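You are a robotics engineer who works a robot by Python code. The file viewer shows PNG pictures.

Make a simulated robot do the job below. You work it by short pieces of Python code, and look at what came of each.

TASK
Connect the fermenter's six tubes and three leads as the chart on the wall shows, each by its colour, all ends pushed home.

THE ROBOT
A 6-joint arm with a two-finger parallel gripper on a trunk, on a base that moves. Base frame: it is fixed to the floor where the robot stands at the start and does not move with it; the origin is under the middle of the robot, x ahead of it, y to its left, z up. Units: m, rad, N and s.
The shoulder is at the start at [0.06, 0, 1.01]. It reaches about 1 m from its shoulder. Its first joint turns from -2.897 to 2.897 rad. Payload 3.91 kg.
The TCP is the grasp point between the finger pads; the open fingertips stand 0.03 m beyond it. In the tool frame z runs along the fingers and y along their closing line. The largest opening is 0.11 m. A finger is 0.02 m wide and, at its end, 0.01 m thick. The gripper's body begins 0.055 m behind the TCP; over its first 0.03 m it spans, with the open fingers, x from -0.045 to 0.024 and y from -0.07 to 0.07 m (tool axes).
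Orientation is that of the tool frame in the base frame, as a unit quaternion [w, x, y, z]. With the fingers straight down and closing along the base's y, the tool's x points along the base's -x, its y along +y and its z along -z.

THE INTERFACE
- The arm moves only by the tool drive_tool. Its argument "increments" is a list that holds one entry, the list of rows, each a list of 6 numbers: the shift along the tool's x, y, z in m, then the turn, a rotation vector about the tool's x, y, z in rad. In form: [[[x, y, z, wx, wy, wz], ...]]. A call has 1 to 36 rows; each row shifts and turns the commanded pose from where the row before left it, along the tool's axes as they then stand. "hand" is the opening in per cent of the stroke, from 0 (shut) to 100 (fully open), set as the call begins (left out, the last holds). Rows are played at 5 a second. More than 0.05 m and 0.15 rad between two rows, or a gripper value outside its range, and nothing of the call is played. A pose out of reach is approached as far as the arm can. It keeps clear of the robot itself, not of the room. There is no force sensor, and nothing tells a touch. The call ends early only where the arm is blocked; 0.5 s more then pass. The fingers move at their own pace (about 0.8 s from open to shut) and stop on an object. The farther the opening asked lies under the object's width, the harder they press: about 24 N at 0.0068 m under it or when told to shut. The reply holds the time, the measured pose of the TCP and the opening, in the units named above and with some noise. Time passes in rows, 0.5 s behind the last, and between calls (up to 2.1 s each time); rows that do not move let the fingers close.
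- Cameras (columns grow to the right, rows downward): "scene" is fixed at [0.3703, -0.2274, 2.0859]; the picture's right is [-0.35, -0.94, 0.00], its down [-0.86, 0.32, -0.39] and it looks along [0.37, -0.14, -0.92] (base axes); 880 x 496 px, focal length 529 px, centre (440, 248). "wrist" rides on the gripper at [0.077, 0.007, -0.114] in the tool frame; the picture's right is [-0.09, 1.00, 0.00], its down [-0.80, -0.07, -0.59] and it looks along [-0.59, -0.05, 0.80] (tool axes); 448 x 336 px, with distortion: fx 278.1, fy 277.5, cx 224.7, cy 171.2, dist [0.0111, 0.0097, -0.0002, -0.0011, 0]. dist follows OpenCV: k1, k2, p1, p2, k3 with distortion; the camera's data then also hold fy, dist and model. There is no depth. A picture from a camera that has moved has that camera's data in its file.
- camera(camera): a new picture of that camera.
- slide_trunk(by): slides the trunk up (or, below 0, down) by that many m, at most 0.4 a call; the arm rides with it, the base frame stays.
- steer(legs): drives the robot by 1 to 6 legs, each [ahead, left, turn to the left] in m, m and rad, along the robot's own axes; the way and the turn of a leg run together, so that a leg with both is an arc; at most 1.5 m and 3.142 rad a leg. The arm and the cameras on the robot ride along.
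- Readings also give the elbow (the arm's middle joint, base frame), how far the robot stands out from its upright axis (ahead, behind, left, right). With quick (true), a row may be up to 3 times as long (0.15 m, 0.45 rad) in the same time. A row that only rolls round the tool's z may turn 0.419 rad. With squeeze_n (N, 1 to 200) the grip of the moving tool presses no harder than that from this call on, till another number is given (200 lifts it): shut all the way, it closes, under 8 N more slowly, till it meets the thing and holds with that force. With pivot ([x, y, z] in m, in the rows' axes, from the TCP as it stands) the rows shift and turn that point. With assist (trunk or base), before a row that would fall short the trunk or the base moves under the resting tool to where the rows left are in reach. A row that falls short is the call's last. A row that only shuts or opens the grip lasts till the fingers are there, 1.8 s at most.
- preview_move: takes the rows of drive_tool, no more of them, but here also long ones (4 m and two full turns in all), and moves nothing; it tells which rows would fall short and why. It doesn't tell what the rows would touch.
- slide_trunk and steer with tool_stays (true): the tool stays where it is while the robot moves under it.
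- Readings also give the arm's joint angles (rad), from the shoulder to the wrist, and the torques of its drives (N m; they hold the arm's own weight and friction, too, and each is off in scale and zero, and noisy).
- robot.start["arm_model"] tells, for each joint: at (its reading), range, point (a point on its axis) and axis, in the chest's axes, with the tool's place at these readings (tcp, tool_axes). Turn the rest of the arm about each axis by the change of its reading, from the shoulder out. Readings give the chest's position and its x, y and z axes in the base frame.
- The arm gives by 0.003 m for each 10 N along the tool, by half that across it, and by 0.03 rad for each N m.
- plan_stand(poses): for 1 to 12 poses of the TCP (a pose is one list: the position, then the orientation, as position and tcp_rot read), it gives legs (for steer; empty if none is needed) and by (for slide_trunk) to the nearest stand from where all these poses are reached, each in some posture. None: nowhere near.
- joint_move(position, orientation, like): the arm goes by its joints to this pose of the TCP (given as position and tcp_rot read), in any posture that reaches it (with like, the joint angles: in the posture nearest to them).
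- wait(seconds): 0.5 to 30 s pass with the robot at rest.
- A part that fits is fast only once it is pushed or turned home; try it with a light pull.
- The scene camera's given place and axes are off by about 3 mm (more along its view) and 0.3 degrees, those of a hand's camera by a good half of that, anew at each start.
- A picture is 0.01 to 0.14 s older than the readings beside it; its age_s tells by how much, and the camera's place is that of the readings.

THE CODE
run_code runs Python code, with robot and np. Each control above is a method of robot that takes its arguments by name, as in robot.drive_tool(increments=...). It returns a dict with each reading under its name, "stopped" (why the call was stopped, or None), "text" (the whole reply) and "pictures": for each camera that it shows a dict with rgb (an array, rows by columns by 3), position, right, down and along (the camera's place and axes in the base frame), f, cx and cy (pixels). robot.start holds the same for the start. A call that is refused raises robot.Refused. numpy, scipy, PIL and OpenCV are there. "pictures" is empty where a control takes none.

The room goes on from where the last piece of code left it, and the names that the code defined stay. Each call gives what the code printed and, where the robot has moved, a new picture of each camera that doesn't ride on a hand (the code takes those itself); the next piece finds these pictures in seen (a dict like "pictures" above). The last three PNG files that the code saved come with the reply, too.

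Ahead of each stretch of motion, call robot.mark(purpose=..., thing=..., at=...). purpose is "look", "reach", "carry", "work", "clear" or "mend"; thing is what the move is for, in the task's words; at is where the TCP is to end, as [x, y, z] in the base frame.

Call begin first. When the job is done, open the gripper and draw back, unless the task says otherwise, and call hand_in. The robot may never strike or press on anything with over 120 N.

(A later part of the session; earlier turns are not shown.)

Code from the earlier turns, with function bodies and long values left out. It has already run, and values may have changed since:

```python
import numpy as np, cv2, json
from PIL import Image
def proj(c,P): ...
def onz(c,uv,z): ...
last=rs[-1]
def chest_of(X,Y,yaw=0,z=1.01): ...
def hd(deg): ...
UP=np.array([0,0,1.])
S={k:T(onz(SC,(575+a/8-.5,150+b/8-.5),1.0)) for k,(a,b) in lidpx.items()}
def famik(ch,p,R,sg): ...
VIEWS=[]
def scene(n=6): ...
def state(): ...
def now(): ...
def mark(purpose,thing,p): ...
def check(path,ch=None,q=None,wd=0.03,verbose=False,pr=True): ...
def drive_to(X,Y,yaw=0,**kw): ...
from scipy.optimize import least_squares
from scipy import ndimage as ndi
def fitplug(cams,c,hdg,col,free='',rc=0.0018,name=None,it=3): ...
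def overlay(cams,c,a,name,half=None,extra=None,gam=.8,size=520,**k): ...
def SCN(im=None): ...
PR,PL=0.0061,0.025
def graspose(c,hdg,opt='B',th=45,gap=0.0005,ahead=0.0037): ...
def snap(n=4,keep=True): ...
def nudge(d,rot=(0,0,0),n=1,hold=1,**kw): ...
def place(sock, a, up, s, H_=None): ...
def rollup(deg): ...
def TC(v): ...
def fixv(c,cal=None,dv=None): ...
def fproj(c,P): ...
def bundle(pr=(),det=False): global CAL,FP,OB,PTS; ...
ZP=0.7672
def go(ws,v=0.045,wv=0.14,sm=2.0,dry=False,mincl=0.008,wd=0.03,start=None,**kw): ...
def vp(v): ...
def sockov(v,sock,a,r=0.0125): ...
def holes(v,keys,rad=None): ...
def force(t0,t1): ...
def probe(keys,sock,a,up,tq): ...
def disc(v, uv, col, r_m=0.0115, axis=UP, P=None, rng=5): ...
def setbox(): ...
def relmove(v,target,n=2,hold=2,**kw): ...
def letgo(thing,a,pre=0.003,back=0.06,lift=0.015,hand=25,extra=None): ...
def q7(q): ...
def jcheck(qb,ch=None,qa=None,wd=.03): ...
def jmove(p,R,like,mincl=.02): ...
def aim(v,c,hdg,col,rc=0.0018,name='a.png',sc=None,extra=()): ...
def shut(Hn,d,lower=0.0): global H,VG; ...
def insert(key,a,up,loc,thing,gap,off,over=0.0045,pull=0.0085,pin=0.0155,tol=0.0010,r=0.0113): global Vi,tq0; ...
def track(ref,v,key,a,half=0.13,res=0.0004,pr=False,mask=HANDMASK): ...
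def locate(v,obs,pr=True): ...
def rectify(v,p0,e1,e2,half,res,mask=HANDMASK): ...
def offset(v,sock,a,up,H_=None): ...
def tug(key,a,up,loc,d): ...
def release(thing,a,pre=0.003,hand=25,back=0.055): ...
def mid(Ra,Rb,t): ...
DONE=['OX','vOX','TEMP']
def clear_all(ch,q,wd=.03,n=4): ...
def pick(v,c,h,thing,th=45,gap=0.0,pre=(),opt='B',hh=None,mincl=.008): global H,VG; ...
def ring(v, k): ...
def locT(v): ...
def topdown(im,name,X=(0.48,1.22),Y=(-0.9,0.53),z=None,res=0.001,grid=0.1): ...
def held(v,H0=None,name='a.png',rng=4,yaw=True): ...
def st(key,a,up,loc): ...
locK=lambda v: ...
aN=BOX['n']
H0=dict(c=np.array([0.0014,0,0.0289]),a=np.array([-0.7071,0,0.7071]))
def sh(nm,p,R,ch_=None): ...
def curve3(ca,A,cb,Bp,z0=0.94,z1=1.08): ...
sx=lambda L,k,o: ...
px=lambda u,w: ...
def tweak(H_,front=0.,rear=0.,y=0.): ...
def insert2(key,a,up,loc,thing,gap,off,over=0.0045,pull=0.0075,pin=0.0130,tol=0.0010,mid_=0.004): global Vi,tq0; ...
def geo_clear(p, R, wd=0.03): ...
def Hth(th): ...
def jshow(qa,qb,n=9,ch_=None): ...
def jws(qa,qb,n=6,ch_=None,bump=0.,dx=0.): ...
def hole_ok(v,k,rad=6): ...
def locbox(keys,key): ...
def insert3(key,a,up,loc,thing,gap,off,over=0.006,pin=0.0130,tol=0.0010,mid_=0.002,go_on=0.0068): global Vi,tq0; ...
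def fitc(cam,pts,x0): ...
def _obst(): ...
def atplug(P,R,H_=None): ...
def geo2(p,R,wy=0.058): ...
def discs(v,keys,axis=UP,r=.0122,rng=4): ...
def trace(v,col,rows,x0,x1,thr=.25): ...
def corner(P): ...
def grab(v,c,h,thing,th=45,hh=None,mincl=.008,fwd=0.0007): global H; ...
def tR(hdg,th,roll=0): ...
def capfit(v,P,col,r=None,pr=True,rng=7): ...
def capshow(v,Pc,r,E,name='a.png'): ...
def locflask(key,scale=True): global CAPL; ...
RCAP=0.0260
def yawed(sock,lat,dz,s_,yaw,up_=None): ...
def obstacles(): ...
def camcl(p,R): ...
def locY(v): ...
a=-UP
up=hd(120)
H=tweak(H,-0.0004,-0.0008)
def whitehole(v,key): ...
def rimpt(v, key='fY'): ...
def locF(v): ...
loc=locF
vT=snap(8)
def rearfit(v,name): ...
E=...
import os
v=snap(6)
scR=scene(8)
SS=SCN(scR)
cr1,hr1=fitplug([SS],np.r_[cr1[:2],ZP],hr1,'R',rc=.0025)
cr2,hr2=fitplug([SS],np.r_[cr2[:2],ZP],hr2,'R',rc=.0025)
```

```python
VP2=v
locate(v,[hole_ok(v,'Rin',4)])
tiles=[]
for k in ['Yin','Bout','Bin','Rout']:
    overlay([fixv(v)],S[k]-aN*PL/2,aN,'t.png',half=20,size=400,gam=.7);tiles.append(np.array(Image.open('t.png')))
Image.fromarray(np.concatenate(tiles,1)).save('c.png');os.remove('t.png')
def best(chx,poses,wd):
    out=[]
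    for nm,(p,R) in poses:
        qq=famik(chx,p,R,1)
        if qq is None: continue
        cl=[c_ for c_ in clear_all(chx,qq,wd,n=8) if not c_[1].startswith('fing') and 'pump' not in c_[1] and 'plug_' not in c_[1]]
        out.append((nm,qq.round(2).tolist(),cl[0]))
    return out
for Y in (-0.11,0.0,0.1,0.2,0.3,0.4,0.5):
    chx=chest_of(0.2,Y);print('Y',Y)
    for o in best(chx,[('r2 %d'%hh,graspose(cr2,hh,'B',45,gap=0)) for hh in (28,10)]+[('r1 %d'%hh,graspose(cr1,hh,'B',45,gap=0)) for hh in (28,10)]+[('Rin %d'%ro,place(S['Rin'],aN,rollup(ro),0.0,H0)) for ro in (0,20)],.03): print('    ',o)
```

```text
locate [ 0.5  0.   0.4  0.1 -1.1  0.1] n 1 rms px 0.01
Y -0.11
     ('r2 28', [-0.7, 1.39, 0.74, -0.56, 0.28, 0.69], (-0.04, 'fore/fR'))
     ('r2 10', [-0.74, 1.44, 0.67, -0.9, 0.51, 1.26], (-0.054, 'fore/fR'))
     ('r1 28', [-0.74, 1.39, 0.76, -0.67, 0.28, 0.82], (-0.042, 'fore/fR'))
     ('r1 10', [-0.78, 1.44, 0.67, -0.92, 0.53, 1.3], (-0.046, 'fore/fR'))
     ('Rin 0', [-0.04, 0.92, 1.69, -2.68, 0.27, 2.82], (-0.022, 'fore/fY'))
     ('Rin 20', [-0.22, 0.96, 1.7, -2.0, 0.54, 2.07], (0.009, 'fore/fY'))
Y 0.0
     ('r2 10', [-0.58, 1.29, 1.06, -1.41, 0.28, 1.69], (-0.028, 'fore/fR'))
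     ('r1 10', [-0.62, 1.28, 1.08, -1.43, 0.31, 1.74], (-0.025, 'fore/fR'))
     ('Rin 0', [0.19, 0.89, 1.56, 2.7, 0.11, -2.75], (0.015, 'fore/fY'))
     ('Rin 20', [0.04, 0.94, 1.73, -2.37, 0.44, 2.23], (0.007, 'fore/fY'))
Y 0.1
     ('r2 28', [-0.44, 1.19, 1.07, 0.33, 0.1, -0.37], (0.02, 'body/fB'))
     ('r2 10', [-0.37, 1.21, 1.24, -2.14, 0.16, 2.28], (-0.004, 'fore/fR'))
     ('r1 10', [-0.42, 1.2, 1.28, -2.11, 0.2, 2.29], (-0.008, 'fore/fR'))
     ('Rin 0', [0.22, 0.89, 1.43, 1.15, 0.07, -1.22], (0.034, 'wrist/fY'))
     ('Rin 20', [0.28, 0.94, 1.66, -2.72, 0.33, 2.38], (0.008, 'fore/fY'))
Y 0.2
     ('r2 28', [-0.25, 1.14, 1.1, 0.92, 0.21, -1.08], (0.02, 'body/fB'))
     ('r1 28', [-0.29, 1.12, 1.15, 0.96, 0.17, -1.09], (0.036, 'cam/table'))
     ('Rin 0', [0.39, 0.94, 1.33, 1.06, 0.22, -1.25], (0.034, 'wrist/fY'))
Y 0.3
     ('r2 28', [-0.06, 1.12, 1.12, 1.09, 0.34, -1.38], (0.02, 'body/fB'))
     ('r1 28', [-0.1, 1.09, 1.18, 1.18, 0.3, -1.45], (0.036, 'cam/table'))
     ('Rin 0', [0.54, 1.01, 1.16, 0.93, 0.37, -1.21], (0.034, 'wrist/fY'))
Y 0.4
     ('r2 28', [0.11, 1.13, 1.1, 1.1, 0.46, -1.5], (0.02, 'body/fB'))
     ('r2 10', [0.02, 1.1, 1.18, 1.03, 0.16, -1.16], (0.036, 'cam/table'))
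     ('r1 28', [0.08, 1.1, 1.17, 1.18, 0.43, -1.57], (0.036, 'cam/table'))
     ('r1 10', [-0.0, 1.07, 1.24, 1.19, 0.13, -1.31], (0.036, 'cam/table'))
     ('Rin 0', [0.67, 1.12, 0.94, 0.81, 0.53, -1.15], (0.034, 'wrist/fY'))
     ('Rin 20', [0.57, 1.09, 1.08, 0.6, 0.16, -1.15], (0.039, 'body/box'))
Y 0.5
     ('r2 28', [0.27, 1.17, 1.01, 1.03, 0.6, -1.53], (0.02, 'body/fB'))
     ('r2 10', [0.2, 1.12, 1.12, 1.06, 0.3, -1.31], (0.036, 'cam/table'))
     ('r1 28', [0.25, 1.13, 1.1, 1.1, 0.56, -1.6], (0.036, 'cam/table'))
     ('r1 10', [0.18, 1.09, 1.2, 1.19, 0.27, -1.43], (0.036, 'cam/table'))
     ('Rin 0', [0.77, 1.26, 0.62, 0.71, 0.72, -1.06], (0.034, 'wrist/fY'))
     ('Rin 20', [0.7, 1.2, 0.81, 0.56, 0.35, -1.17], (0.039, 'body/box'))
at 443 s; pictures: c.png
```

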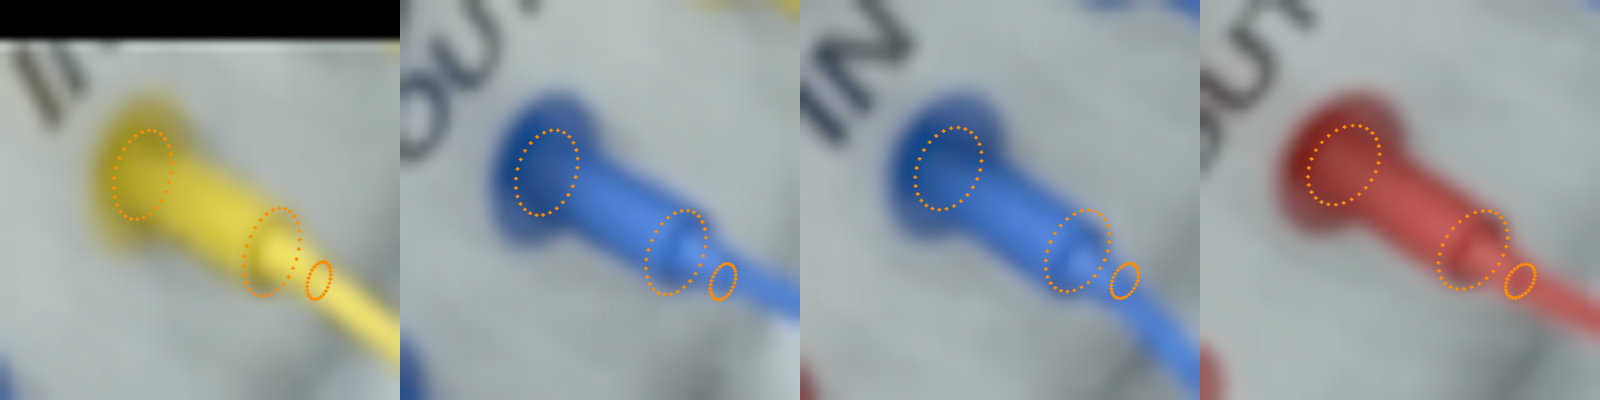

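```python
cam=SCN(scR)
for nm,uv,z in [('nb corner',(168,481),.76),('nb far',(220,186),.76),('nb left',(0,474),.76),('foot a',(176,455),0.02),('foot b',(264,459),0.02),('our leg R',(657,435),0.02),('our leg R2',(668,490),0.02),('thing',(288,435),0.02),('thing2',(620,433),0.02)]:
    print(nm,onz(cam,np.array(uv,float),z).round(3))
print({k:last[k] for k in last if k not in('pictures','text')})
Image.fromarray(np.clip(255*(scR/255)**.6,0,255).astype(np.uint8)).crop((0,330,560,496)).resize((1680,498),Image.BICUBIC).save('a.png')
for Y in (0.33,0.38):
  chx=chest_of(0.2,Y);print('Y',Y)
  for o in best(chx,[('fR %d'%sd,place(S['fR'],-UP,hd(sd),0.0,H0)) for sd in range(-160,180,40)]+[('r2 %d'%hh,graspose(cr2,hh,'B',45,gap=0)) for hh in (28,22)]+[('r1 %d'%hh,graspose(cr1,hh,'B',45,gap=0)) for hh in (28,)]+[('Rin %d'%ro,place(S['Rin'],aN,rollup(ro),s_,H0)) for ro in (-8,0,8) for s_ in (0,.04)],.03): print('    ',o)
```

```text
nb corner [0.421 0.534 0.76 ]
nb far [1.194 0.524 0.76 ]
nb left [0.444 0.924 0.76 ]
foot a [0.505 0.868 0.02 ]
foot b [0.485 0.547 0.02 ]
our leg R [ 0.536 -0.893  0.02 ]
our leg R2 [ 0.351 -0.899  0.02 ]
thing [0.565 0.467 0.02 ]
thing2 [ 0.546 -0.758  0.02 ]
{'stopped': None, 'time': 443.4, 'position': [0.5717, -0.2623, 1.0726], 'tcp_rot': [0.248, 0.711, -0.588, 0.296], 'width': 0.0273, 'joint angles': [-0.675, 0.255, 0.0, 1.979, -0.848, 1.218, -0.986], 'joint torques': [0.24, -8.85, 0.27, -6.39, -1.1, 0.43, -0.08], 'elbow': [0.2646, -0.1725, 1.4359], "joints allow a turn about the tool's z of": [3.84, -1.92], 'trunk travel left (down, up)': [-0.425, 0.115], 'robot x, y, heading': [0.1479, -0.1716, -0.335], 'stands out': [0.465, 0.28, 0.28, 0.28], 'chest position': [0.1492, -0.1722, 1.01], 'chest axes': [[0.9435, -0.3313, -0.0002], [0.3312, 0.9435, -0.0004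], [0.0003, 0.0003, 1.0]]}
Y 0.33
     ('fR -160', [0.37, 0.18, 1.97, 0.99, 0.59, 1.68], (0.074, 'body/fR'))
     ('fR -120', [0.5, 0.39, 1.71, 0.87, 1.19, 1.19], (0.074, 'body/fR'))
     ('fR -80', [0.4, 0.59, 1.43, 0.64, 1.61, 0.86], (0.074, 'body/fR'))
     ('fR -40', [0.22, 0.72, 1.25, 0.35, 1.88, 0.46], (0.074, 'body/fR'))
     ('fR 0', [0.01, 0.76, 1.26, -0.01, 1.91, -0.01], (0.074, 'body/fR'))
     ('fR 40', [-0.18, 0.68, 1.46, -0.36, 1.71, -0.43], (0.074, 'body/fR'))
     ('fR 80', [-0.33, 0.52, 1.79, -0.69, 1.34, -0.73], (0.074, 'body/fR'))
     ('fR 120', [-0.31, 0.32, 2.15, -1.13, 0.87, -0.93], (0.074, 'body/fR'))
     ('fR 160', [0.32, 0.14, 2.26, -2.78, 0.05, -0.34], (0.074, 'body/fR'))
     ('r2 28', [-0.01, 1.12, 1.12, 1.1, 0.37, -1.43], (0.02, 'body/fB'))
     ('r2 22', [-0.04, 1.11, 1.15, 1.1, 0.27, -1.33], (0.027, 'body/fB'))
     ('r1 28', [-0.04, 1.09, 1.19, 1.19, 0.34, -1.5], (0.036, 'cam/table'))
     ('Rin -8', [0.62, 1.06, 1.05, 0.95, 0.55, -1.16], (0.016, 'wrist/fY'))
     ('Rin -8', [0.66, 1.01, 1.17, 1.05, 0.55, -1.29], (-0.005, 'wrist/fY'))
     ('Rin 0', [0.58, 1.04, 1.1, 0.9, 0.41, -1.19], (0.034, 'wrist/fY'))
     ('Rin 0', [0.63, 0.99, 1.21, 1.03, 0.41, -1.36], (0.013, 'wrist/fY'))
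     ('Rin 8', [0.54, 1.03, 1.15, 0.82, 0.27, -1.2], (0.039, 'body/box'))
     ('Rin 8', [0.59, 0.97, 1.26, 1.02, 0.27, -1.44], (0.026, 'body/fY'))
Y 0.38
     ('fR -160', [0.53, 0.23, 1.91, 0.99, 0.7, 1.57], (0.074, 'body/fR'))
     ('fR -120', [0.6, 0.45, 1.63, 0.83, 1.27, 1.15], (0.074, 'body/fR'))
     ('fR -80', [0.49, 0.64, 1.35, 0.59, 1.68, 0.81], (0.074, 'body/fR'))
     ('fR -40', [0.3, 0.76, 1.19, 0.29, 1.92, 0.39], (0.074, 'body/fR'))
     ('fR 0', [0.1, 0.78, 1.23, -0.08, 1.91, -0.1], (0.074, 'body/fR'))
     ('fR 40', [-0.08, 0.68, 1.47, -0.42, 1.67, -0.51], (0.074, 'body/fR'))
     ('fR 80', [-0.21, 0.51, 1.82, -0.76, 1.27, -0.78], (0.074, 'body/fR'))
     ('fR 120', [-0.13, 0.31, 2.17, -1.24, 0.76, -0.97], (0.074, 'body/fR'))
     ('r2 28', [0.08, 1.13, 1.11, 1.1, 0.44, -1.48], (0.02, 'body/fB'))
     ('r2 22', [0.05, 1.11, 1.14, 1.12, 0.34, -1.41], (0.027, 'body/fB'))
     ('r1 28', [0.05, 1.1, 1.18, 1.19, 0.4, -1.56], (0.036, 'cam/table'))
     ('Rin -8', [0.68, 1.12, 0.93, 0.89, 0.63, -1.12], (0.016, 'wrist/fY'))
     ('Rin -8', [0.72, 1.06, 1.05, 0.97, 0.62, -1.24], (-0.005, 'wrist/fY'))
     ('Rin 0', [0.65, 1.09, 0.99, 0.84, 0.5, -1.16], (0.034, 'wrist/fY'))
     ('Rin 0', [0.69, 1.04, 1.1, 0.94, 0.49, -1.31], (0.013, 'wrist/fY'))
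     ('Rin 8', [0.61, 1.08, 1.04, 0.77, 0.35, -1.19], (0.039, 'body/box'))
     ('Rin 8', [0.65, 1.02, 1.15, 0.93, 0.35, -1.38], (0.026, 'body/fY'))
at 443 s; pictures: a.png
```

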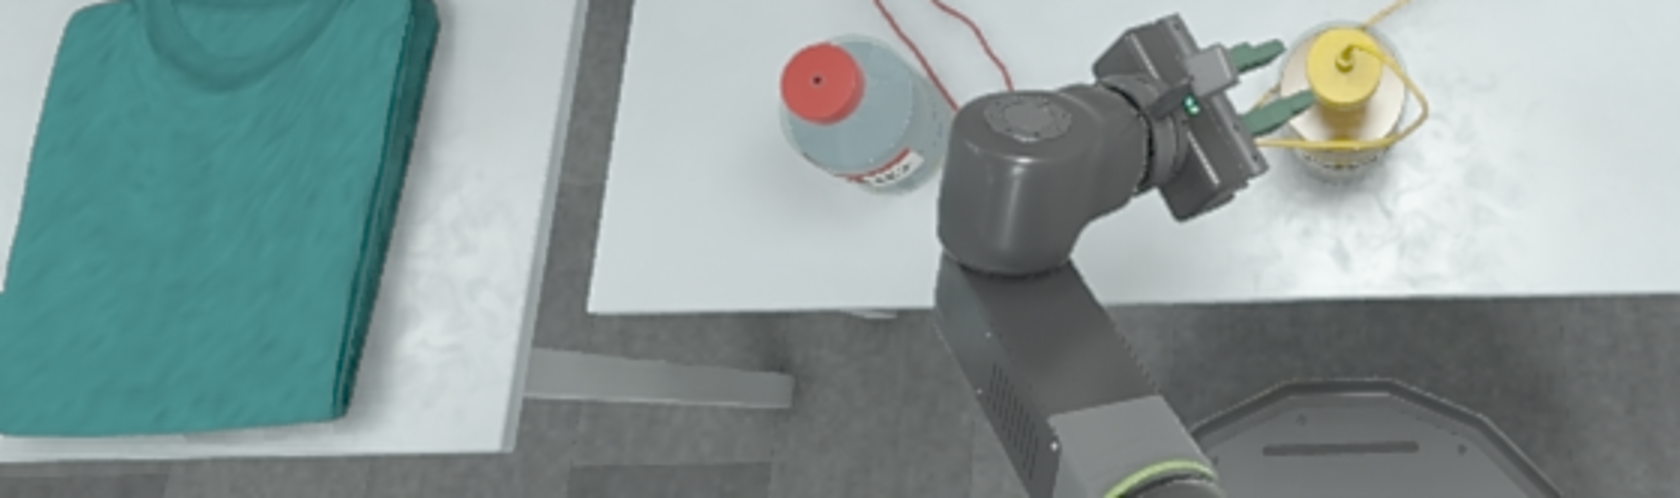

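```python
def mc(chx,qq,wd=.02):
    return [c_ for c_ in clear_all(chx,qq,wd,n=12) if not c_[1].startswith('fing') and 'pump' not in c_[1] and c_[1] not in('cam/table',)][0]
for X,Y in ((0.2,0.36),(0.16,0.40),(0.12,0.40),(0.14,0.45)):
  for z in (1.01,0.93):
    chx=chest_of(X,Y,0,z);print('stand',X,Y,z,'leg clearance %.3f'%(np.hypot(0.46-X,0.545-Y)-.28))
    for nm,(p,R) in [('r2',graspose(cr2,26,'B',45,gap=0)),('r1',graspose(cr1,28,'B',45,gap=0))]+[('Rin %d'%ro,place(S['Rin'],aN,rollup(ro),.035,H0)) for ro in (4,8,12,16,22)]:
        qq=famik(chx,p,R,1);print('    ',nm,None if qq is None else (qq.round(2),mc(chx,qq)))
```

```text
stand 0.2 0.36 1.01 leg clearance 0.039
     r2 (array([ 0.04,  1.12,  1.12,  1.11,  0.38, -1.44]), (0.023, 'body/fB'))
     r1 (array([ 0.01,  1.09,  1.18,  1.19,  0.37, -1.54]), (0.049, 'body/table'))
     Rin 4 (array([ 0.64,  1.01,  1.16,  0.95,  0.39, -1.34]), (0.023, 'wrist/fY'))
     Rin 8 (array([ 0.62,  1.01,  1.18,  0.94,  0.32, -1.37]), (0.03, 'body/fY'))
     Rin 12 (array([ 0.6 ,  1.  ,  1.2 ,  0.94,  0.25, -1.41]), (0.034, 'body/fY'))
     Rin 16 (array([ 0.59,  1.  ,  1.22,  0.94,  0.18, -1.45]), (0.038, 'body/fY'))
     Rin 22 (array([ 0.56,  1.  ,  1.25,  0.98,  0.07, -1.55]), (0.046, 'body/fY'))
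stand 0.2 0.36 0.93 leg clearance 0.039
     r2 (array([ 0.01,  0.98,  1.16,  0.89,  0.42, -1.19]), (0.023, 'body/fB'))
     r1 (array([-0.01,  0.95,  1.22,  0.95,  0.41, -1.26]), (0.049, 'body/table'))
     Rin 4 (array([ 0.62,  0.88,  1.17,  0.74,  0.45, -1.1 ]), (0.023, 'wrist/fY'))
     Rin 8 (array([ 0.6 ,  0.88,  1.2 ,  0.69,  0.38, -1.09]), (0.03, 'body/fY'))
     Rin 12 (array([ 0.58,  0.87,  1.23,  0.63,  0.31, -1.08]), (0.034, 'body/fY'))
     Rin 16 (array([ 0.56,  0.87,  1.26,  0.55,  0.23, -1.04]), (0.038, 'body/fY'))
     Rin 22 (array([ 0.52,  0.87,  1.33,  0.29,  0.09, -0.83]), (0.046, 'body/fY'))
stand 0.16 0.4 1.01 leg clearance 0.053
     r2 (array([ 0.08,  1.18,  0.97,  0.96,  0.46, -1.3 ]), (0.023, 'body/fB'))
     r1 (array([ 0.06,  1.16,  1.04,  1.03,  0.45, -1.39]), (0.049, 'body/table'))
     Rin 4 (array([ 0.64,  1.11,  0.96,  0.77,  0.45, -1.15]), (0.023, 'wrist/fY'))
     Rin 8 (array([ 0.62,  1.1 ,  0.99,  0.74,  0.38, -1.16]), (0.03, 'body/fY'))
     Rin 12 (array([ 0.6 ,  1.09,  1.02,  0.7 ,  0.31, -1.16]), (0.034, 'body/fY'))
     Rin 16 (array([ 0.58,  1.09,  1.05,  0.64,  0.23, -1.14]), (0.038, 'body/fY'))
     Rin 22 (array([ 0.55,  1.09,  1.1 ,  0.48,  0.11, -1.04]), (0.046, 'body/fY'))
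stand 0.16 0.4 0.93 leg clearance 0.053
     r2 (array([ 0.07,  1.05,  1.  ,  0.8 ,  0.51, -1.12]), (0.023, 'body/fB'))
     r1 (array([ 0.05,  1.02,  1.07,  0.86,  0.5 , -1.19]), (0.049, 'body/table'))
     Rin 4 (array([ 0.63,  0.99,  0.97,  0.63,  0.54, -0.98]), (0.023, 'wrist/fY'))
     Rin 8 (array([ 0.61,  0.98,  1.  ,  0.58,  0.47, -0.97]), (0.03, 'body/fY'))
     Rin 12 (array([ 0.59,  0.97,  1.03,  0.51,  0.39, -0.96]), (0.034, 'body/fY'))
     Rin 16 (array([ 0.57,  0.97,  1.07,  0.43,  0.32, -0.92]), (0.038, 'body/fY'))
     Rin 22 (array([ 0.54,  0.97,  1.13,  0.23,  0.2 , -0.78]), (0.046, 'body/fY'))
stand 0.12 0.4 1.01 leg clearance 0.090
     r2 (array([ 0.07,  1.25,  0.82,  0.82,  0.5 , -1.14]), (0.023, 'body/fB'))
     r1 (array([ 0.05,  1.22,  0.89,  0.89,  0.48, -1.23]), (0.049, 'body/table'))
     Rin 4 (array([ 0.6 ,  1.17,  0.84,  0.66,  0.47, -0.99]), (0.023, 'wrist/fY'))
     Rin 8 (array([ 0.58,  1.16,  0.88,  0.6 ,  0.4 , -0.99]), (0.03, 'body/fY'))
     Rin 12 (array([ 0.56,  1.15,  0.91,  0.53,  0.33, -0.96]), (0.034, 'body/fY'))
     Rin 16 (array([ 0.54,  1.15,  0.94,  0.44,  0.25, -0.91]), (0.038, 'body/fY'))
     Rin 22 (array([ 0.51,  1.15,  1.01,  0.15,  0.12, -0.69]), (0.046, 'body/fY'))
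stand 0.12 0.4 0.93 leg clearance 0.090
     r2 (array([ 0.06,  1.13,  0.85,  0.7 ,  0.57, -1.  ]), (0.023, 'body/fB'))
     r1 (array([ 0.04,  1.09,  0.92,  0.75,  0.54, -1.07]), (0.049, 'body/table'))
     Rin 4 (array([ 0.59,  1.05,  0.85,  0.54,  0.56, -0.86]), (0.023, 'wrist/fY'))
     Rin 8 (array([ 0.57,  1.04,  0.88,  0.48,  0.49, -0.84]), (0.03, 'body/fY'))
     Rin 12 (array([ 0.55,  1.04,  0.92,  0.4 ,  0.42, -0.82]), (0.034, 'body/fY'))
     Rin 16 (array([ 0.53,  1.03,  0.95,  0.3 ,  0.35, -0.77]), (0.038, 'body/fY'))
     Rin 22 (array([ 0.5 ,  1.03,  1.02,  0.08,  0.24, -0.61]), (0.046, 'body/fY'))
stand 0.14 0.45 1.01 leg clearance 0.054
     r2 (array([ 0.15,  1.23,  0.86,  0.89,  0.54, -1.27]), (0.023, 'body/fB'))
     r1 (array([ 0.13,  1.2 ,  0.94,  0.96,  0.53, -1.36]), (0.049, 'body/table'))
     Rin 4 (array([ 0.67,  1.2 ,  0.76,  0.67,  0.56, -1.05]), (0.023, 'wrist/fY'))
     Rin 8 (array([ 0.66,  1.19,  0.8 ,  0.64,  0.48, -1.06]), (0.03, 'body/fY'))
     Rin 12 (array([ 0.64,  1.18,  0.83,  0.59,  0.41, -1.06]), (0.034, 'body/fY'))
     Rin 16 (array([ 0.62,  1.18,  0.87,  0.54,  0.34, -1.06]), (0.038, 'body/fY'))
     Rin 22 (array([ 0.6 ,  1.17,  0.92,  0.41,  0.22, -1.  ]), (0.046, 'body/fY'))
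stand 0.14 0.45 0.93 leg clearance 0.054
     r2 (array([ 0.14,  1.1 ,  0.89,  0.77,  0.6 , -1.13]), (0.023, 'body/fB'))
     r1 (array([ 0.12,  1.07,  0.97,  0.82,  0.59, -1.19]), (0.049, 'body/table'))
     Rin 4 (array([ 0.67,  1.09,  0.76,  0.57,  0.64, -0.93]), (0.023, 'wrist/fY'))
     Rin 8 (array([ 0.65,  1.08,  0.8 ,  0.53,  0.57, -0.93]), (0.03, 'body/fY'))
     Rin 12 (array([ 0.63,  1.07,  0.84,  0.47,  0.5 , -0.93]), (0.034, 'body/fY'))
     Rin 16 (array([ 0.62,  1.06,  0.87,  0.41,  0.43, -0.91]), (0.038, 'body/fY'))
     Rin 22 (array([ 0.59,  1.05,  0.93,  0.27,  0.31, -0.85]), (0.046, 'body/fY'))
at 443 s; pictures: none, as the robot has not moved
```

```python
print(geo_clear if False else '')
ch,q=state()
print([clear_all(chest_of(0.199-0.059*t,-0.112+0.532*t),q,.03,n=1) for t in np.linspace(0,1,12)])
hh=24;pg,Rg=graspose(cr2,hh,'B',45,gap=0);ph=pg-0.04*Rg[:,2]+0.03*UP
mark('reach','red tube, right plug',ph)
drive_to(0.14,0.42,0)
ch,q=state();qb=famik(ch,ph,Rg,1);print(q,qb);jshow(q,qb,9)
```

```text
[[(0.056, 'fing/plug_fY')], [(0.086, 'fing/plug_fY')], [(0.125, 'fing/fY')], [(0.13, 'body/fR')], [(0.112, 'body/fR')], [(0.081, 'fing/fR')], [(0.065, 'fing/fR')], [(0.066, 'fing/fR')], [(0.086, 'fing/fR')], [(0.119, 'fing/fR')], [(0.155, 'fing/fR')], [(0.194, 'fing/fR')]]
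t 446.6 stop None tcp [0.5661 0.4872 1.0713] w 0.0273 q [-0.674  0.255  1.979 -0.848  1.218 -0.986] chest [0.1387 0.4307 1.0104]
[-0.674  0.255  1.979 -0.848  1.218 -0.986] [ 0.1424  1.086   0.9969  0.858   0.5147 -1.2021]
0.0 plug [0.577 0.468 1.052] hdg 102 pitch -89 cam [0.55 0.51 1.22] [(0.206, 'fing/fR'), (0.281, 'body/fR')]
0.12 plug [0.6   0.479 1.009] hdg 103 pitch -77 cam [0.58 0.49 1.18] [(0.19, 'fing/fR'), (0.242, 'fing/table')]
0.25 plug [0.631 0.493 0.969] hdg 93 pitch -64 cam [0.62 0.47 1.14] [(0.183, 'fing/fR'), (0.204, 'fing/table')]
0.38 plug [0.672 0.505 0.933] hdg 83 pitch -52 cam [0.65 0.45 1.1 ] [(0.172, 'fing/table'), (0.179, 'cam/fR')]
0.5 plug [0.723 0.51  0.903] hdg 72 pitch -40 cam [0.68 0.43 1.05] [(0.139, 'cam/fR'), (0.142, 'fing/table')]
0.62 plug [0.782 0.502 0.879] hdg 61 pitch -29 cam [0.71 0.4  1.  ] [(0.11, 'cam/fR'), (0.115, 'fing/table')]
0.75 plug [0.845 0.478 0.858] hdg 50 pitch -18 cam [0.75 0.38 0.96] [(0.084, 'cam/fR'), (0.093, 'fing/table')]
0.88 plug [0.907 0.434 0.841] hdg 37 pitch -8 cam [0.78 0.35 0.92] [(0.075, 'fing/table'), (0.081, 'cam/fR')]
1.0 plug [0.96  0.371 0.825] hdg 23 pitch 1 cam [0.81 0.31 0.87] [(0.025, 'body/fB'), (0.054, 'fing/fB')]
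at 447 s; pictures: scene
```

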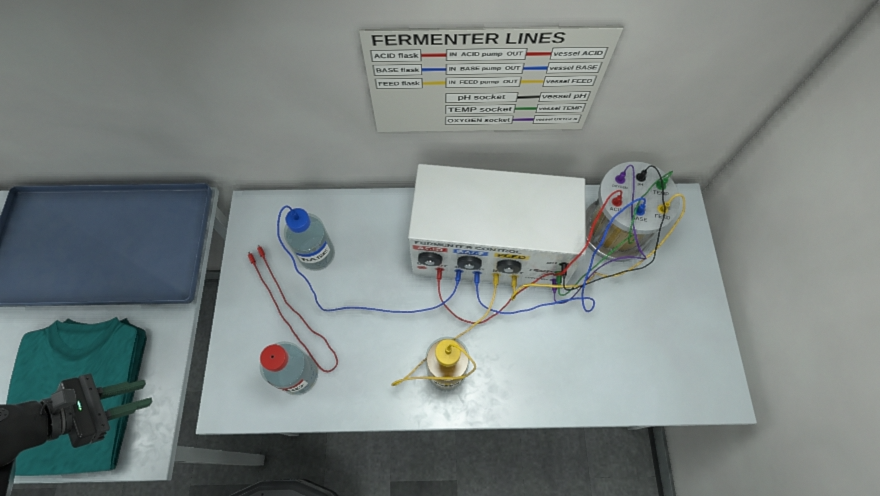

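```python
hh=20;pg,Rg=graspose(cr2,hh,'B',45,gap=0);ph=pg-0.04*Rg[:,2]+0.03*UP
qb=famik(ch,ph,Rg,1);J=jws(q,qb,8)
ws=[atplug((0.65,0.47,0.99),J[1][1],H0),atplug((0.75,0.455,0.93),J[3][1],H0),atplug((0.86,0.425,0.875),J[5][1],H0),atplug((0.925,0.395,0.845),J[6][1],H0),(ph,Rg,0.03)]
mark('reach','red tube, right plug',ph)
r=go(ws,wd=.025,hold=2,hand=20)
v=snap(6);c,h=aim(v,cr2,hr2,'R',rc=.0025,sc=scR);print(c,h)
Image.fromarray(np.clip(v['rgb'],0,255).astype(np.uint8)).resize((896,672),Image.BICUBIC).save('b.png')
```

```text
rows 19 ok True minJ6 0.44 dq [0.07 0.06 0.07 0.11 0.07 0.04] clear (0.03, 'body/fB', 18) with fingers (0.03, 'body/fB', 18) end [ 0.12  1.07  1.03  0.83  0.44 -1.12]
t 451.6 stop None tcp [0.9422 0.3673 0.8492] w 0.0224 q [ 0.115  1.065  1.033  0.817  0.445 -1.107] chest [0.1408 0.4289 1.0112]
  err mm [0.9 1.1 2.1] mrad [-1.6  5.   4.9]
plug [0.9853 0.3826 0.7672] hdg 27.9 r,L [0.0065 0.025 ] pitch 0.0 rms 0.096
plug [0.9861 0.3835 0.7672] hdg 26.2 r,L [0.0065 0.025 ] pitch 0.0 rms 0.118
locate [ 0.1 -0.4 -0.  -0.2 -0.  -0.1] n 1 rms px 0.01
[0.9862 0.3831 0.7672] 26.73416255828138
at 452 s; pictures: scene, a.png, b.png
```

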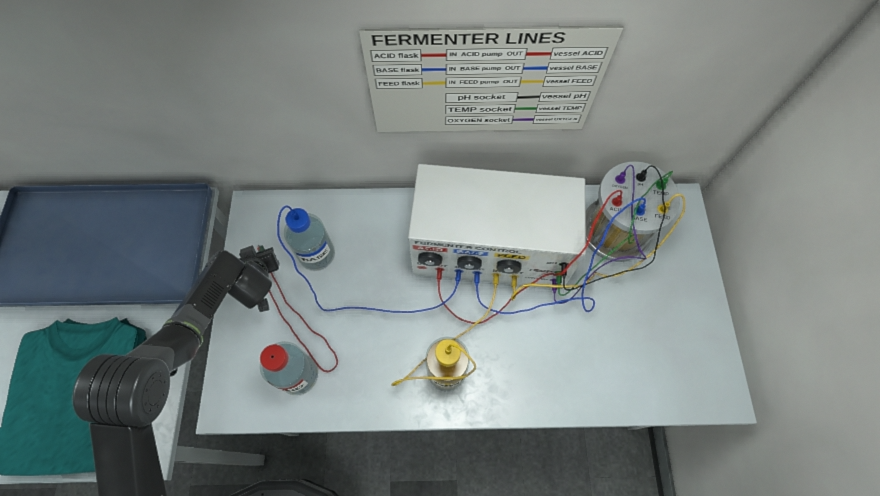

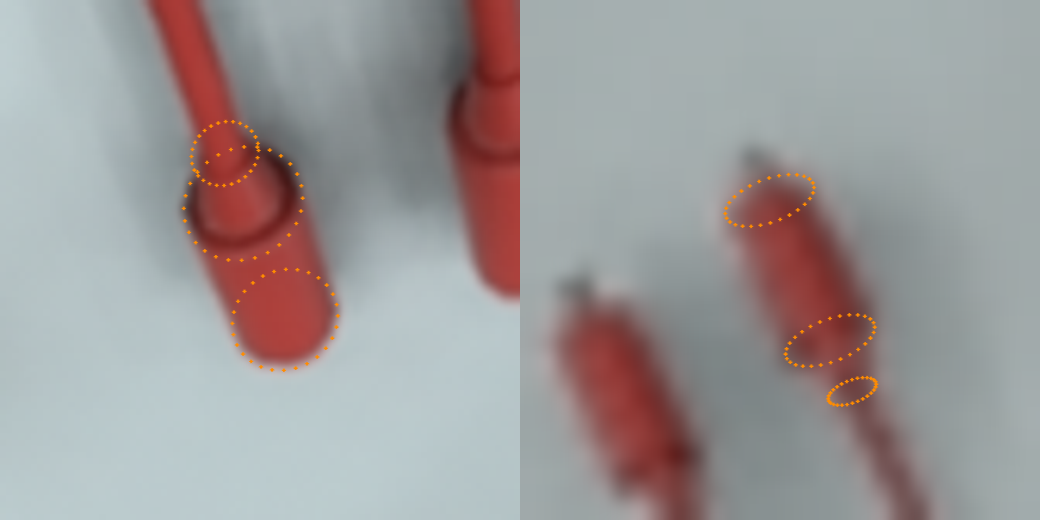

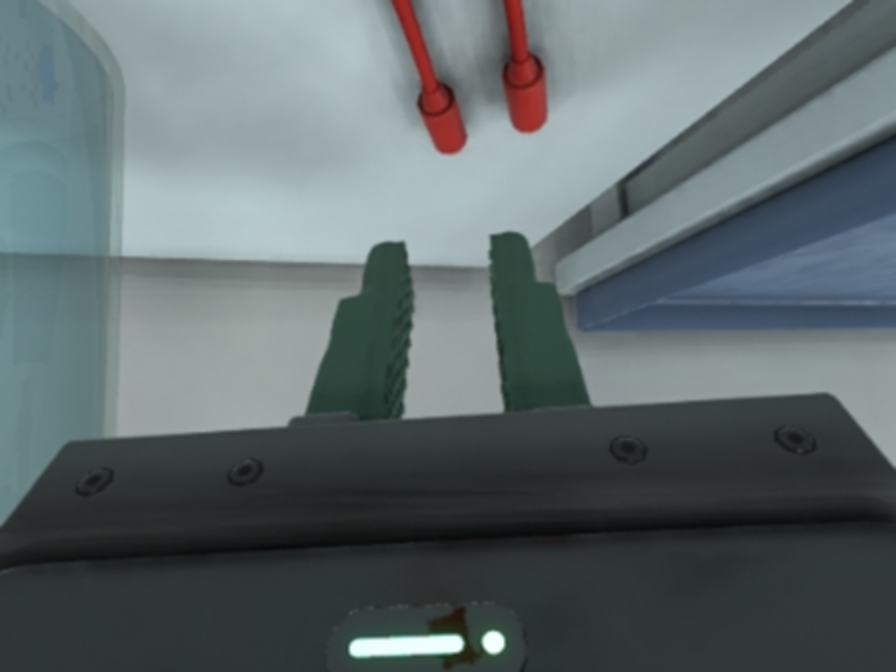

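```python
Hn,d,e=grab(v,c,h,'red tube, right plug',th=45,hh=23,fwd=0)
print(H)
```

```text
rows 6 ok True minJ6 0.45 dq [0.   0.05 0.04 0.02 0.01 0.04] clear (0.026, 'body/fB', 3) with fingers (0.001, 'fing/table', 5) end [ 0.11  1.22  0.9   0.88  0.46 -1.2 ]
t 453.3 stop None tcp [0.9686 0.3754 0.7888] w 0.0224 q [ 0.113  1.215  0.899  0.887  0.461 -1.197] chest [0.1409 0.4289 1.0112]
  err mm [-0.2  0.9 -0.8] mrad [ 7.8  1.2 -8.1]
front, rear off (mm) [[-0.16, 0.39, 0.23], [-0.03, 0.06, 0.61]]
d [-0.0001  0.0002  0.0004] axial 0.2
t 454.7 stop None tcp [0.9685 0.3748 0.7887] w 0.0123 q [ 0.119  1.216  0.899  0.908  0.463 -1.223] chest [0.1408 0.4288 1.0112]
front shift up 0.00 y 0.06 | rear up 0.69 y -0.31 mm
held {'c': array([ 0.0014, -0.0001,  0.0289]), 'a': array([-0.6874,  0.0089,  0.7262])} angle to z -43.4
axial after -0.5
{'c': array([ 0.0004, -0.0001,  0.0299]), 'a': array([-0.6874,  0.0089,  0.7262])}
at 455 s; pictures: scene, a.png, b.png
```

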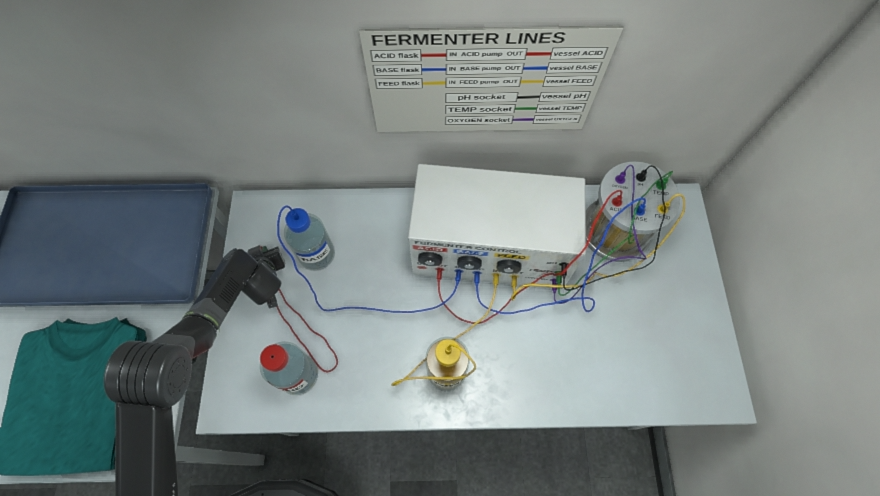

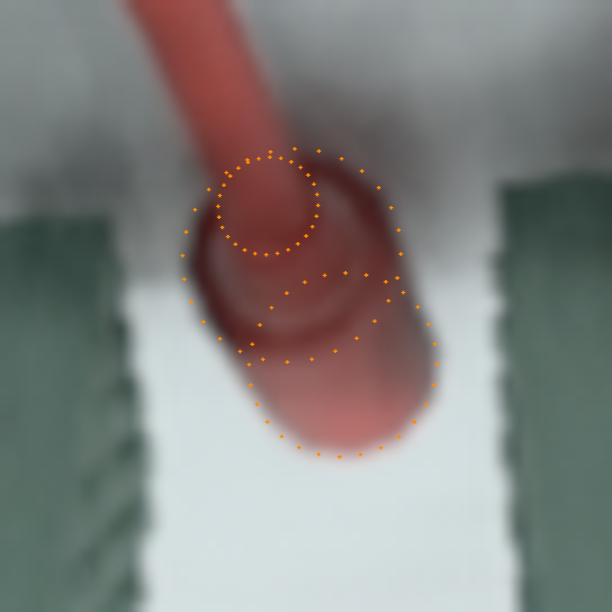

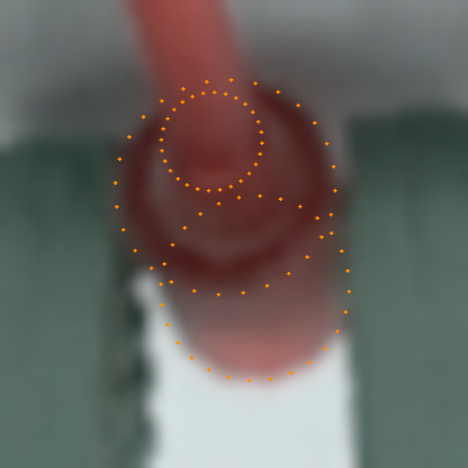

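```python
H=tweak(H,0.0,-0.0003)
ch,q=state();a=aN;up=rollup(10);pE,RE=place(S['Rin'],a,up,0.035);qb=famik(ch,pE,RE,1);print(qb,clear_all(ch,qb,.014))
p,R=now()
ws=[(p+UP*0.025-hd(23)*0.012,R,0.025),
    atplug((0.93,0.385,0.88),tR(20,42,0)),
    atplug((0.875,0.345,0.99),tR(14,38,0)),
    atplug((0.845,0.25,1.035),tR(6,35,2)),
    atplug((0.84,0.13,1.02),tR(0,36,5)),
    atplug((0.845,0.03,0.95),tR(-4,40,8)),
    yawed(S['Rin'],0.018,0.04,0.048,0,up),
    (pE,RE,0.025)]
path=go(ws,dry=True,wd=.014);ok,qs,cl=check(path,wd=.014)
for (pp,RR),qq in zip(path,qs): print((pp+RR@H['c']).round(3),qq.round(2),clear_all(ch,qq,.014,n=3))
```

```text
[ 0.6387  1.1544  0.8837  0.6827  0.3992 -1.1108] [(0.028, 'fing/plug_Rout'), (0.029, 'body/fY'), (0.031, 'wrist/fY'), (0.037, 'cam/fY')]
rows 21 ok True minJ6 0.40 dq [0.06 0.09 0.08 0.11 0.07 0.13] clear (0.026, 'body/fB', 0) with fingers (0.005, 'fing/table', 0) end [ 0.64  1.15  0.88  0.68  0.4  -1.11]
rows 21 ok True minJ6 0.40 dq [0.06 0.09 0.08 0.11 0.07 0.13] clear (0.026, 'body/fB', 0) with fingers (0.005, 'fing/table', 0) end [ 0.64  1.15  0.88  0.68  0.4  -1.11]
[0.987 0.383 0.767] [ 0.12  1.22  0.9   0.91  0.46 -1.22] [(0.002, 'fing/table'), (0.025, 'body/fB'), (0.035, 'cam/table')]
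[0.985 0.382 0.772] [ 0.12  1.21  0.91  0.91  0.46 -1.23] [(0.005, 'fing/table'), (0.026, 'body/fB'), (0.039, 'cam/table')]
[0.976 0.381 0.791] [ 0.12  1.16  0.95  0.89  0.47 -1.21] [(0.024, 'fing/table'), (0.028, 'body/fB'), (0.057, 'wrist/fB')]
[0.96  0.381 0.823] [ 0.11  1.08  1.03  0.82  0.46 -1.13] [(0.035, 'body/fB'), (0.056, 'fing/table'), (0.072, 'fing/fB')]
[0.94  0.383 0.86 ] [ 0.1   0.98  1.1   0.72  0.46 -1.  ] [(0.048, 'body/fB'), (0.078, 'cam/fR'), (0.082, 'fing/fB')]
[0.921 0.378 0.897] [ 0.09  0.89  1.16  0.61  0.48 -0.88] [(0.066, 'cam/fR'), (0.072, 'body/fB'), (0.085, 'fing/fB')]
[0.903 0.365 0.934] [ 0.1   0.81  1.21  0.51  0.52 -0.76] [(0.068, 'cam/fR'), (0.084, 'fing/fB'), (0.093, 'body/fB')]
[0.885 0.351 0.969] [ 0.11  0.73  1.24  0.43  0.57 -0.66] [(0.067, 'cam/fR'), (0.093, 'fing/fB'), (0.119, 'body/fB')]
[0.87  0.326 0.997] [ 0.14  0.68  1.25  0.36  0.62 -0.58] [(0.077, 'cam/fR'), (0.1, 'fing/fB'), (0.118, 'fing/plug_fB')]
[0.858 0.29  1.016] [ 0.19  0.65  1.24  0.3   0.67 -0.53] [(0.091, 'cam/fR'), (0.101, 'fing/fB'), (0.113, 'fing/plug_fB')]
[0.848 0.251 1.029] [ 0.24  0.63  1.22  0.26  0.7  -0.51] [(0.104, 'cam/fR'), (0.11, 'fing/fB'), (0.118, 'fing/plug_fB')]
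[0.843 0.209 1.03 ] [ 0.3   0.65  1.2   0.25  0.71 -0.52] [(0.108, 'cam/fR'), (0.116, 'fing/fB'), (0.126, 'fing/plug_fB')]
[0.842 0.165 1.024] [ 0.36  0.68  1.16  0.26  0.71 -0.55] [(0.113, 'cam/fR'), (0.123, 'fing/fB'), (0.131, 'body/fR')]
[0.841 0.125 1.012] [ 0.42  0.72  1.13  0.27  0.68 -0.6 ] [(0.119, 'cam/fR'), (0.133, 'body/fR'), (0.137, 'fing/fB')]
[0.842 0.088 0.991] [ 0.47  0.78  1.11  0.3   0.64 -0.65] [(0.117, 'fing/box'), (0.127, 'cam/fR'), (0.138, 'body/fR')]
[0.844 0.053 0.966] [ 0.51  0.84  1.07  0.34  0.58 -0.72] [(0.088, 'fing/box'), (0.108, 'fing/pumpR'), (0.121, 'body/box')]
[0.846 0.023 0.936] [ 0.55  0.9   1.05  0.41  0.52 -0.8 ] [(0.069, 'fing/box'), (0.071, 'fing/pumpR'), (0.103, 'body/box')]
[ 0.848 -0.002  0.902] [ 0.58  0.97  1.02  0.51  0.46 -0.92] [(0.044, 'fing/pumpR'), (0.059, 'fing/box'), (0.076, 'cam/fY')]
[ 0.851 -0.023  0.871] [ 0.61  1.04  0.98  0.61  0.41 -1.03] [(0.034, 'fing/pumpR'), (0.054, 'body/fY'), (0.054, 'fing/box')]
[ 0.856 -0.037  0.846] [ 0.63  1.1   0.93  0.67  0.4  -1.09] [(0.033, 'body/fY'), (0.034, 'fing/pumpR'), (0.043, 'wrist/fY')]
[ 0.86  -0.044  0.83 ] [ 0.64  1.14  0.9   0.68  0.4  -1.11] [(0.029, 'body/fY'), (0.033, 'fing/plug_Rout'), (0.033, 'wrist/fY')]
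[ 0.861 -0.047  0.825] [ 0.64  1.15  0.88  0.68  0.4  -1.11] [(0.028, 'fing/plug_Rout'), (0.029, 'body/fY'), (0.031, 'wrist/fY')]
at 455 s; pictures: none, as the robot has not moved
```

```python
mark('carry','red tube to ACID pump IN',pE)
r=go(ws,wd=.014,hold=2)
v=snap(6);Image.fromarray(np.clip(v['rgb'],0,255).astype(np.uint8)).resize((1120,840),Image.BICUBIC).save('b.png')
VR=v
try:
    ob=discs(v,['Rout','Bin','Bout'],axis=aN,r=.0122)+[hole_ok(v,'Rin',5)]
    print([(k,np.round(u-proj(fixv(v),S[k]),1)) for k,u in ob])
except Exception as e: print(e)
overlay([TC(v)],H['c'],H['a'],'a.png',half=36,size=720,gam=.7,extra=sockov(v,S['Rin'],a,.0122))
```

```text
rows 21 ok True minJ6 0.40 dq [0.06 0.09 0.08 0.11 0.07 0.13] clear (0.026, 'body/fB', 0) with fingers (0.005, 'fing/table', 0) end [ 0.64  1.15  0.88  0.68  0.4  -1.11]
t 459.6 stop None tcp [ 0.8407 -0.0409  0.8452] w 0.0123 q [ 0.635  1.154  0.883  0.668  0.398 -1.096] chest [0.1401 0.4278 1.0098]
  err mm [ 0.4  0.7 -0.8] mrad [-1.2  4.1 -0. ]
[('Rout', array([0.7, 1.1])), ('Bin', array([0.8, 1.3])), ('Bout', array([0.8, 1.3])), ('Rin', array([1. , 1.6]))]
at 460 s; pictures: scene, b.png, a.png
```

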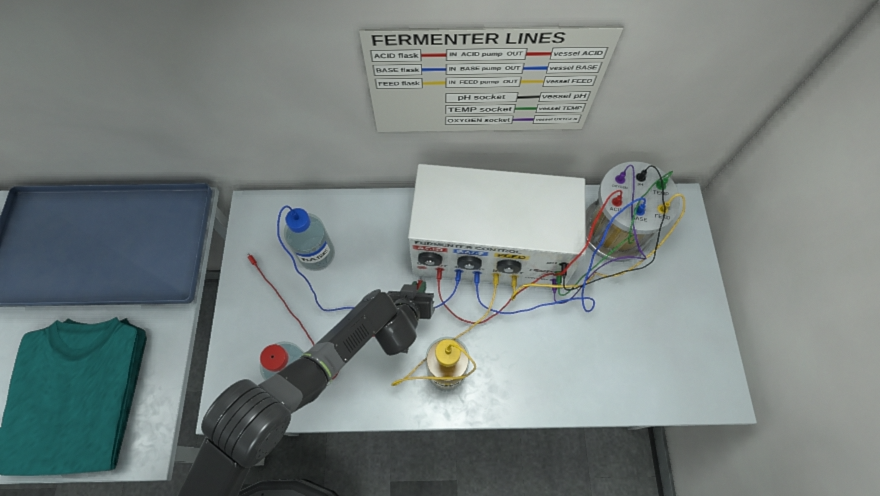

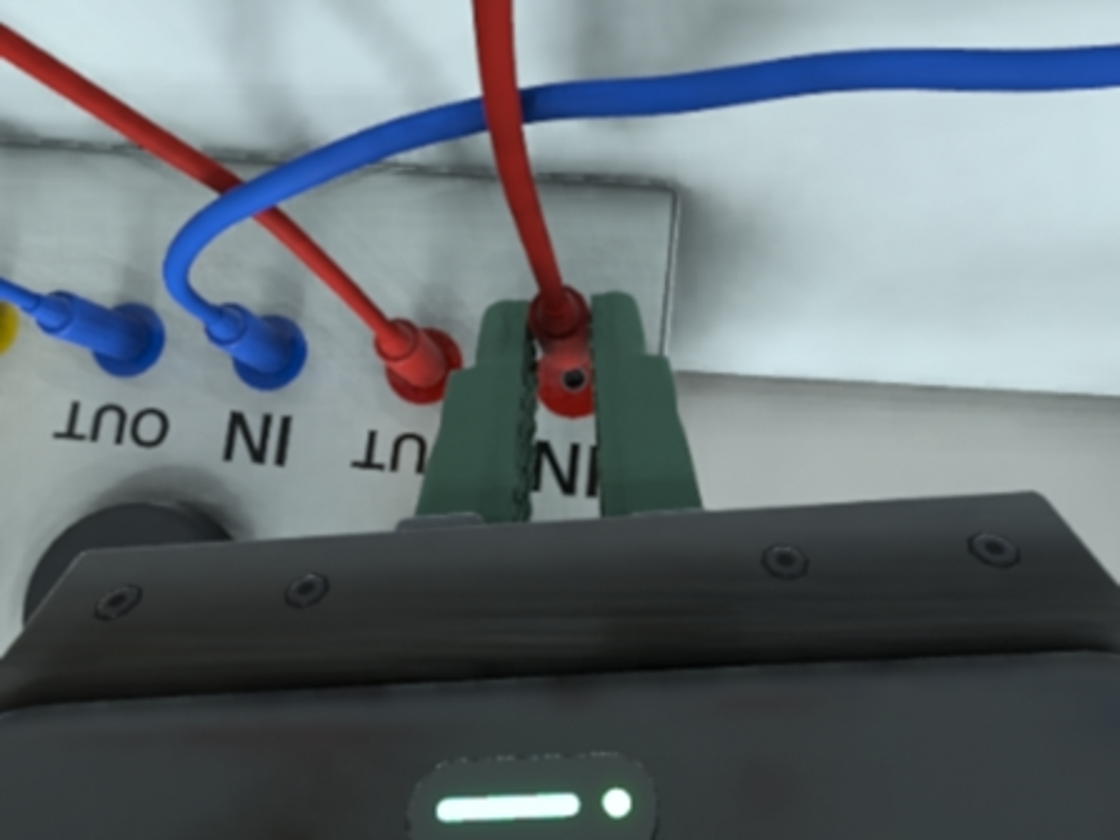

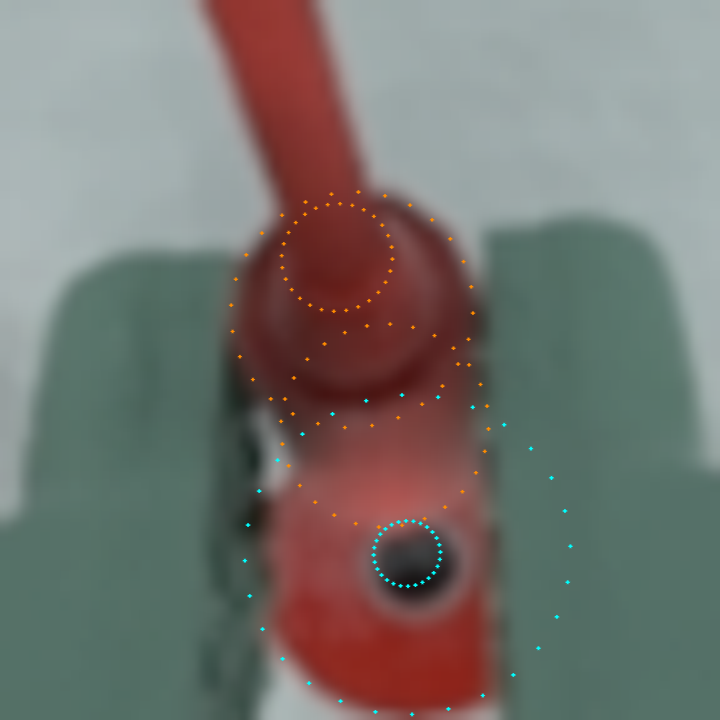

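```python
H=tweak(H,-0.0003,-0.0003)
locate(v,ob[:3]+[('Rin',proj(fixv(v),S['Rin'])+[0.7,1.25])]);gap,off=offset(v,S['Rin'],a,up)
def locR(v):
    ks=[k for k in ['Bin','Bout'] if 20<proj(fixv(v),S[k])[0]<425]
    return discs(v,ks,axis=aN,r=.0122)+track(VR,v,'Rin',a)
loc=locR
gap,off=insert3('Rin',a,up,loc,'red tube into ACID pump IN',gap,off,over=0.008)
```

```text
locate [-0.4 -0.5 -0.8  0.6  0.2 -0.4] n 4 rms px 0.05
gap 35.1 mm | pin tip off: up -1.42 left 0.39 mm | tilt up -0.2 left 0.0 deg
t 460.9 stop None tcp [ 0.8621 -0.0423  0.8451] w 0.0123 q [ 0.616  1.189  0.812  0.592  0.419 -1.004] chest [0.1402 0.4278 1.0098]
gap 13.6 mm | pin tip off: up 0.21 left 0.14 mm | tilt up -0.3 left -0.1 deg
t 461.8 stop None tcp [ 0.8707 -0.0429  0.8459] w 0.0123 q [ 0.606  1.203  0.778  0.545  0.433 -0.949] chest [0.1396 0.428  1.0098]
gap 4.9 mm | pin tip off: up 0.88 left -0.18 mm | tilt up -0.6 left 0.0 deg
   force [ 6.4 -1.4  1.3] along 6.6
t 462.7 stop None tcp [ 0.8765 -0.0445  0.8473] w 0.0123 q [ 0.6    1.218  0.747  0.513  0.456 -0.913] chest [0.1391 0.4277 1.01  ]
gap -0.6 mm | pin tip off: up 0.69 left -0.14 mm | tilt up -1.1 left 0.2 deg
   force [16.2 -5.3  2.5] along 16.7
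commanded gap -8.0
at 463 s; pictures: scene, b.png
```

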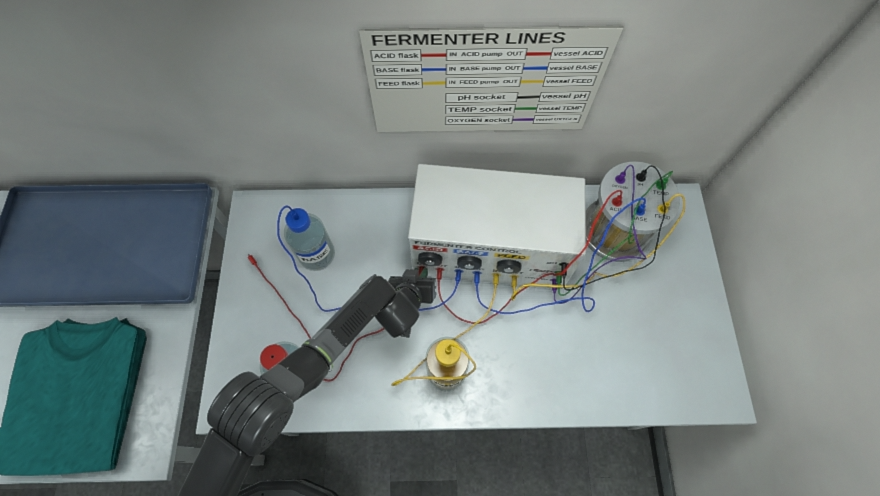

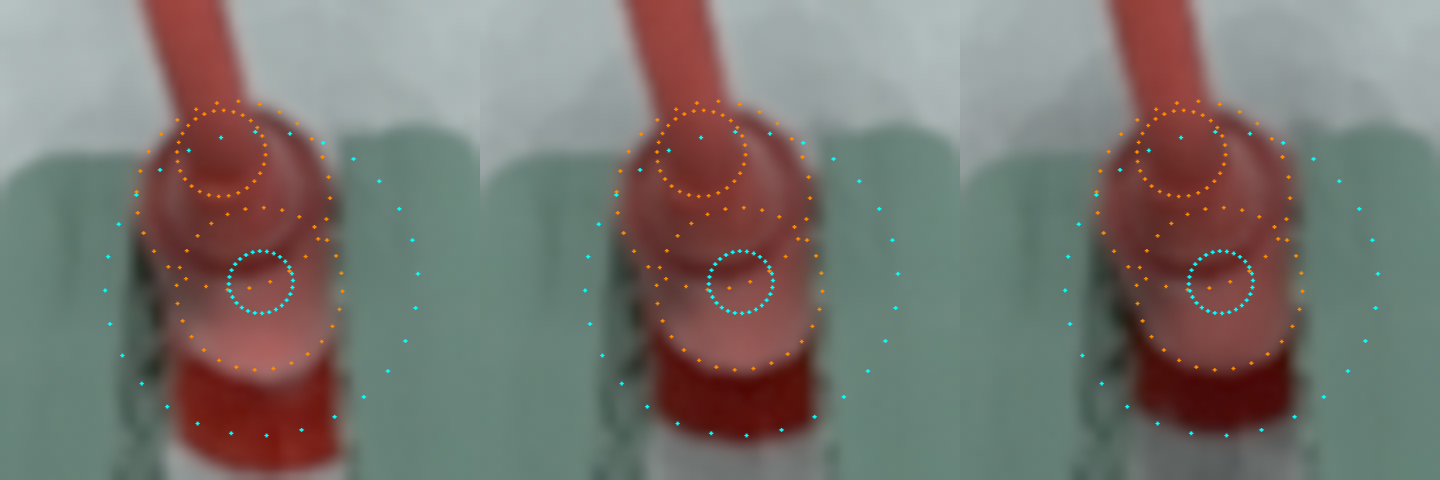

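```python
g0=gap
g1=tug('Rin',a,up,loc,0.003)
if abs(g1-g0)<0.0008:
    g2=tug('Rin',a,up,loc,-(0.011+g1+0.0028))
```

```text
t 463.4 stop None tcp [ 0.8766 -0.0446  0.8474] w 0.0123 q [ 0.599  1.22   0.744  0.503  0.457 -0.904] chest [0.1387 0.4276 1.01  ]
gap -0.8 mm | pin tip off: up 0.61 left -0.20 mm | tilt up -1.3 left 0.2 deg
   force [21.9 -6.2  1.9] along 22.5
t 464.8 stop None tcp [ 0.8761 -0.0439  0.8466] w 0.0123 q [ 0.604  1.208  0.766  0.546  0.433 -0.949] chest [0.1415 0.4284 1.0083]
gap -0.4 mm | pin tip off: up 0.87 left 0.05 mm | tilt up -0.3 left 0.0 deg
   force [-4.2  1.   4.8] along -4.3
at 465 s; pictures: scene
```

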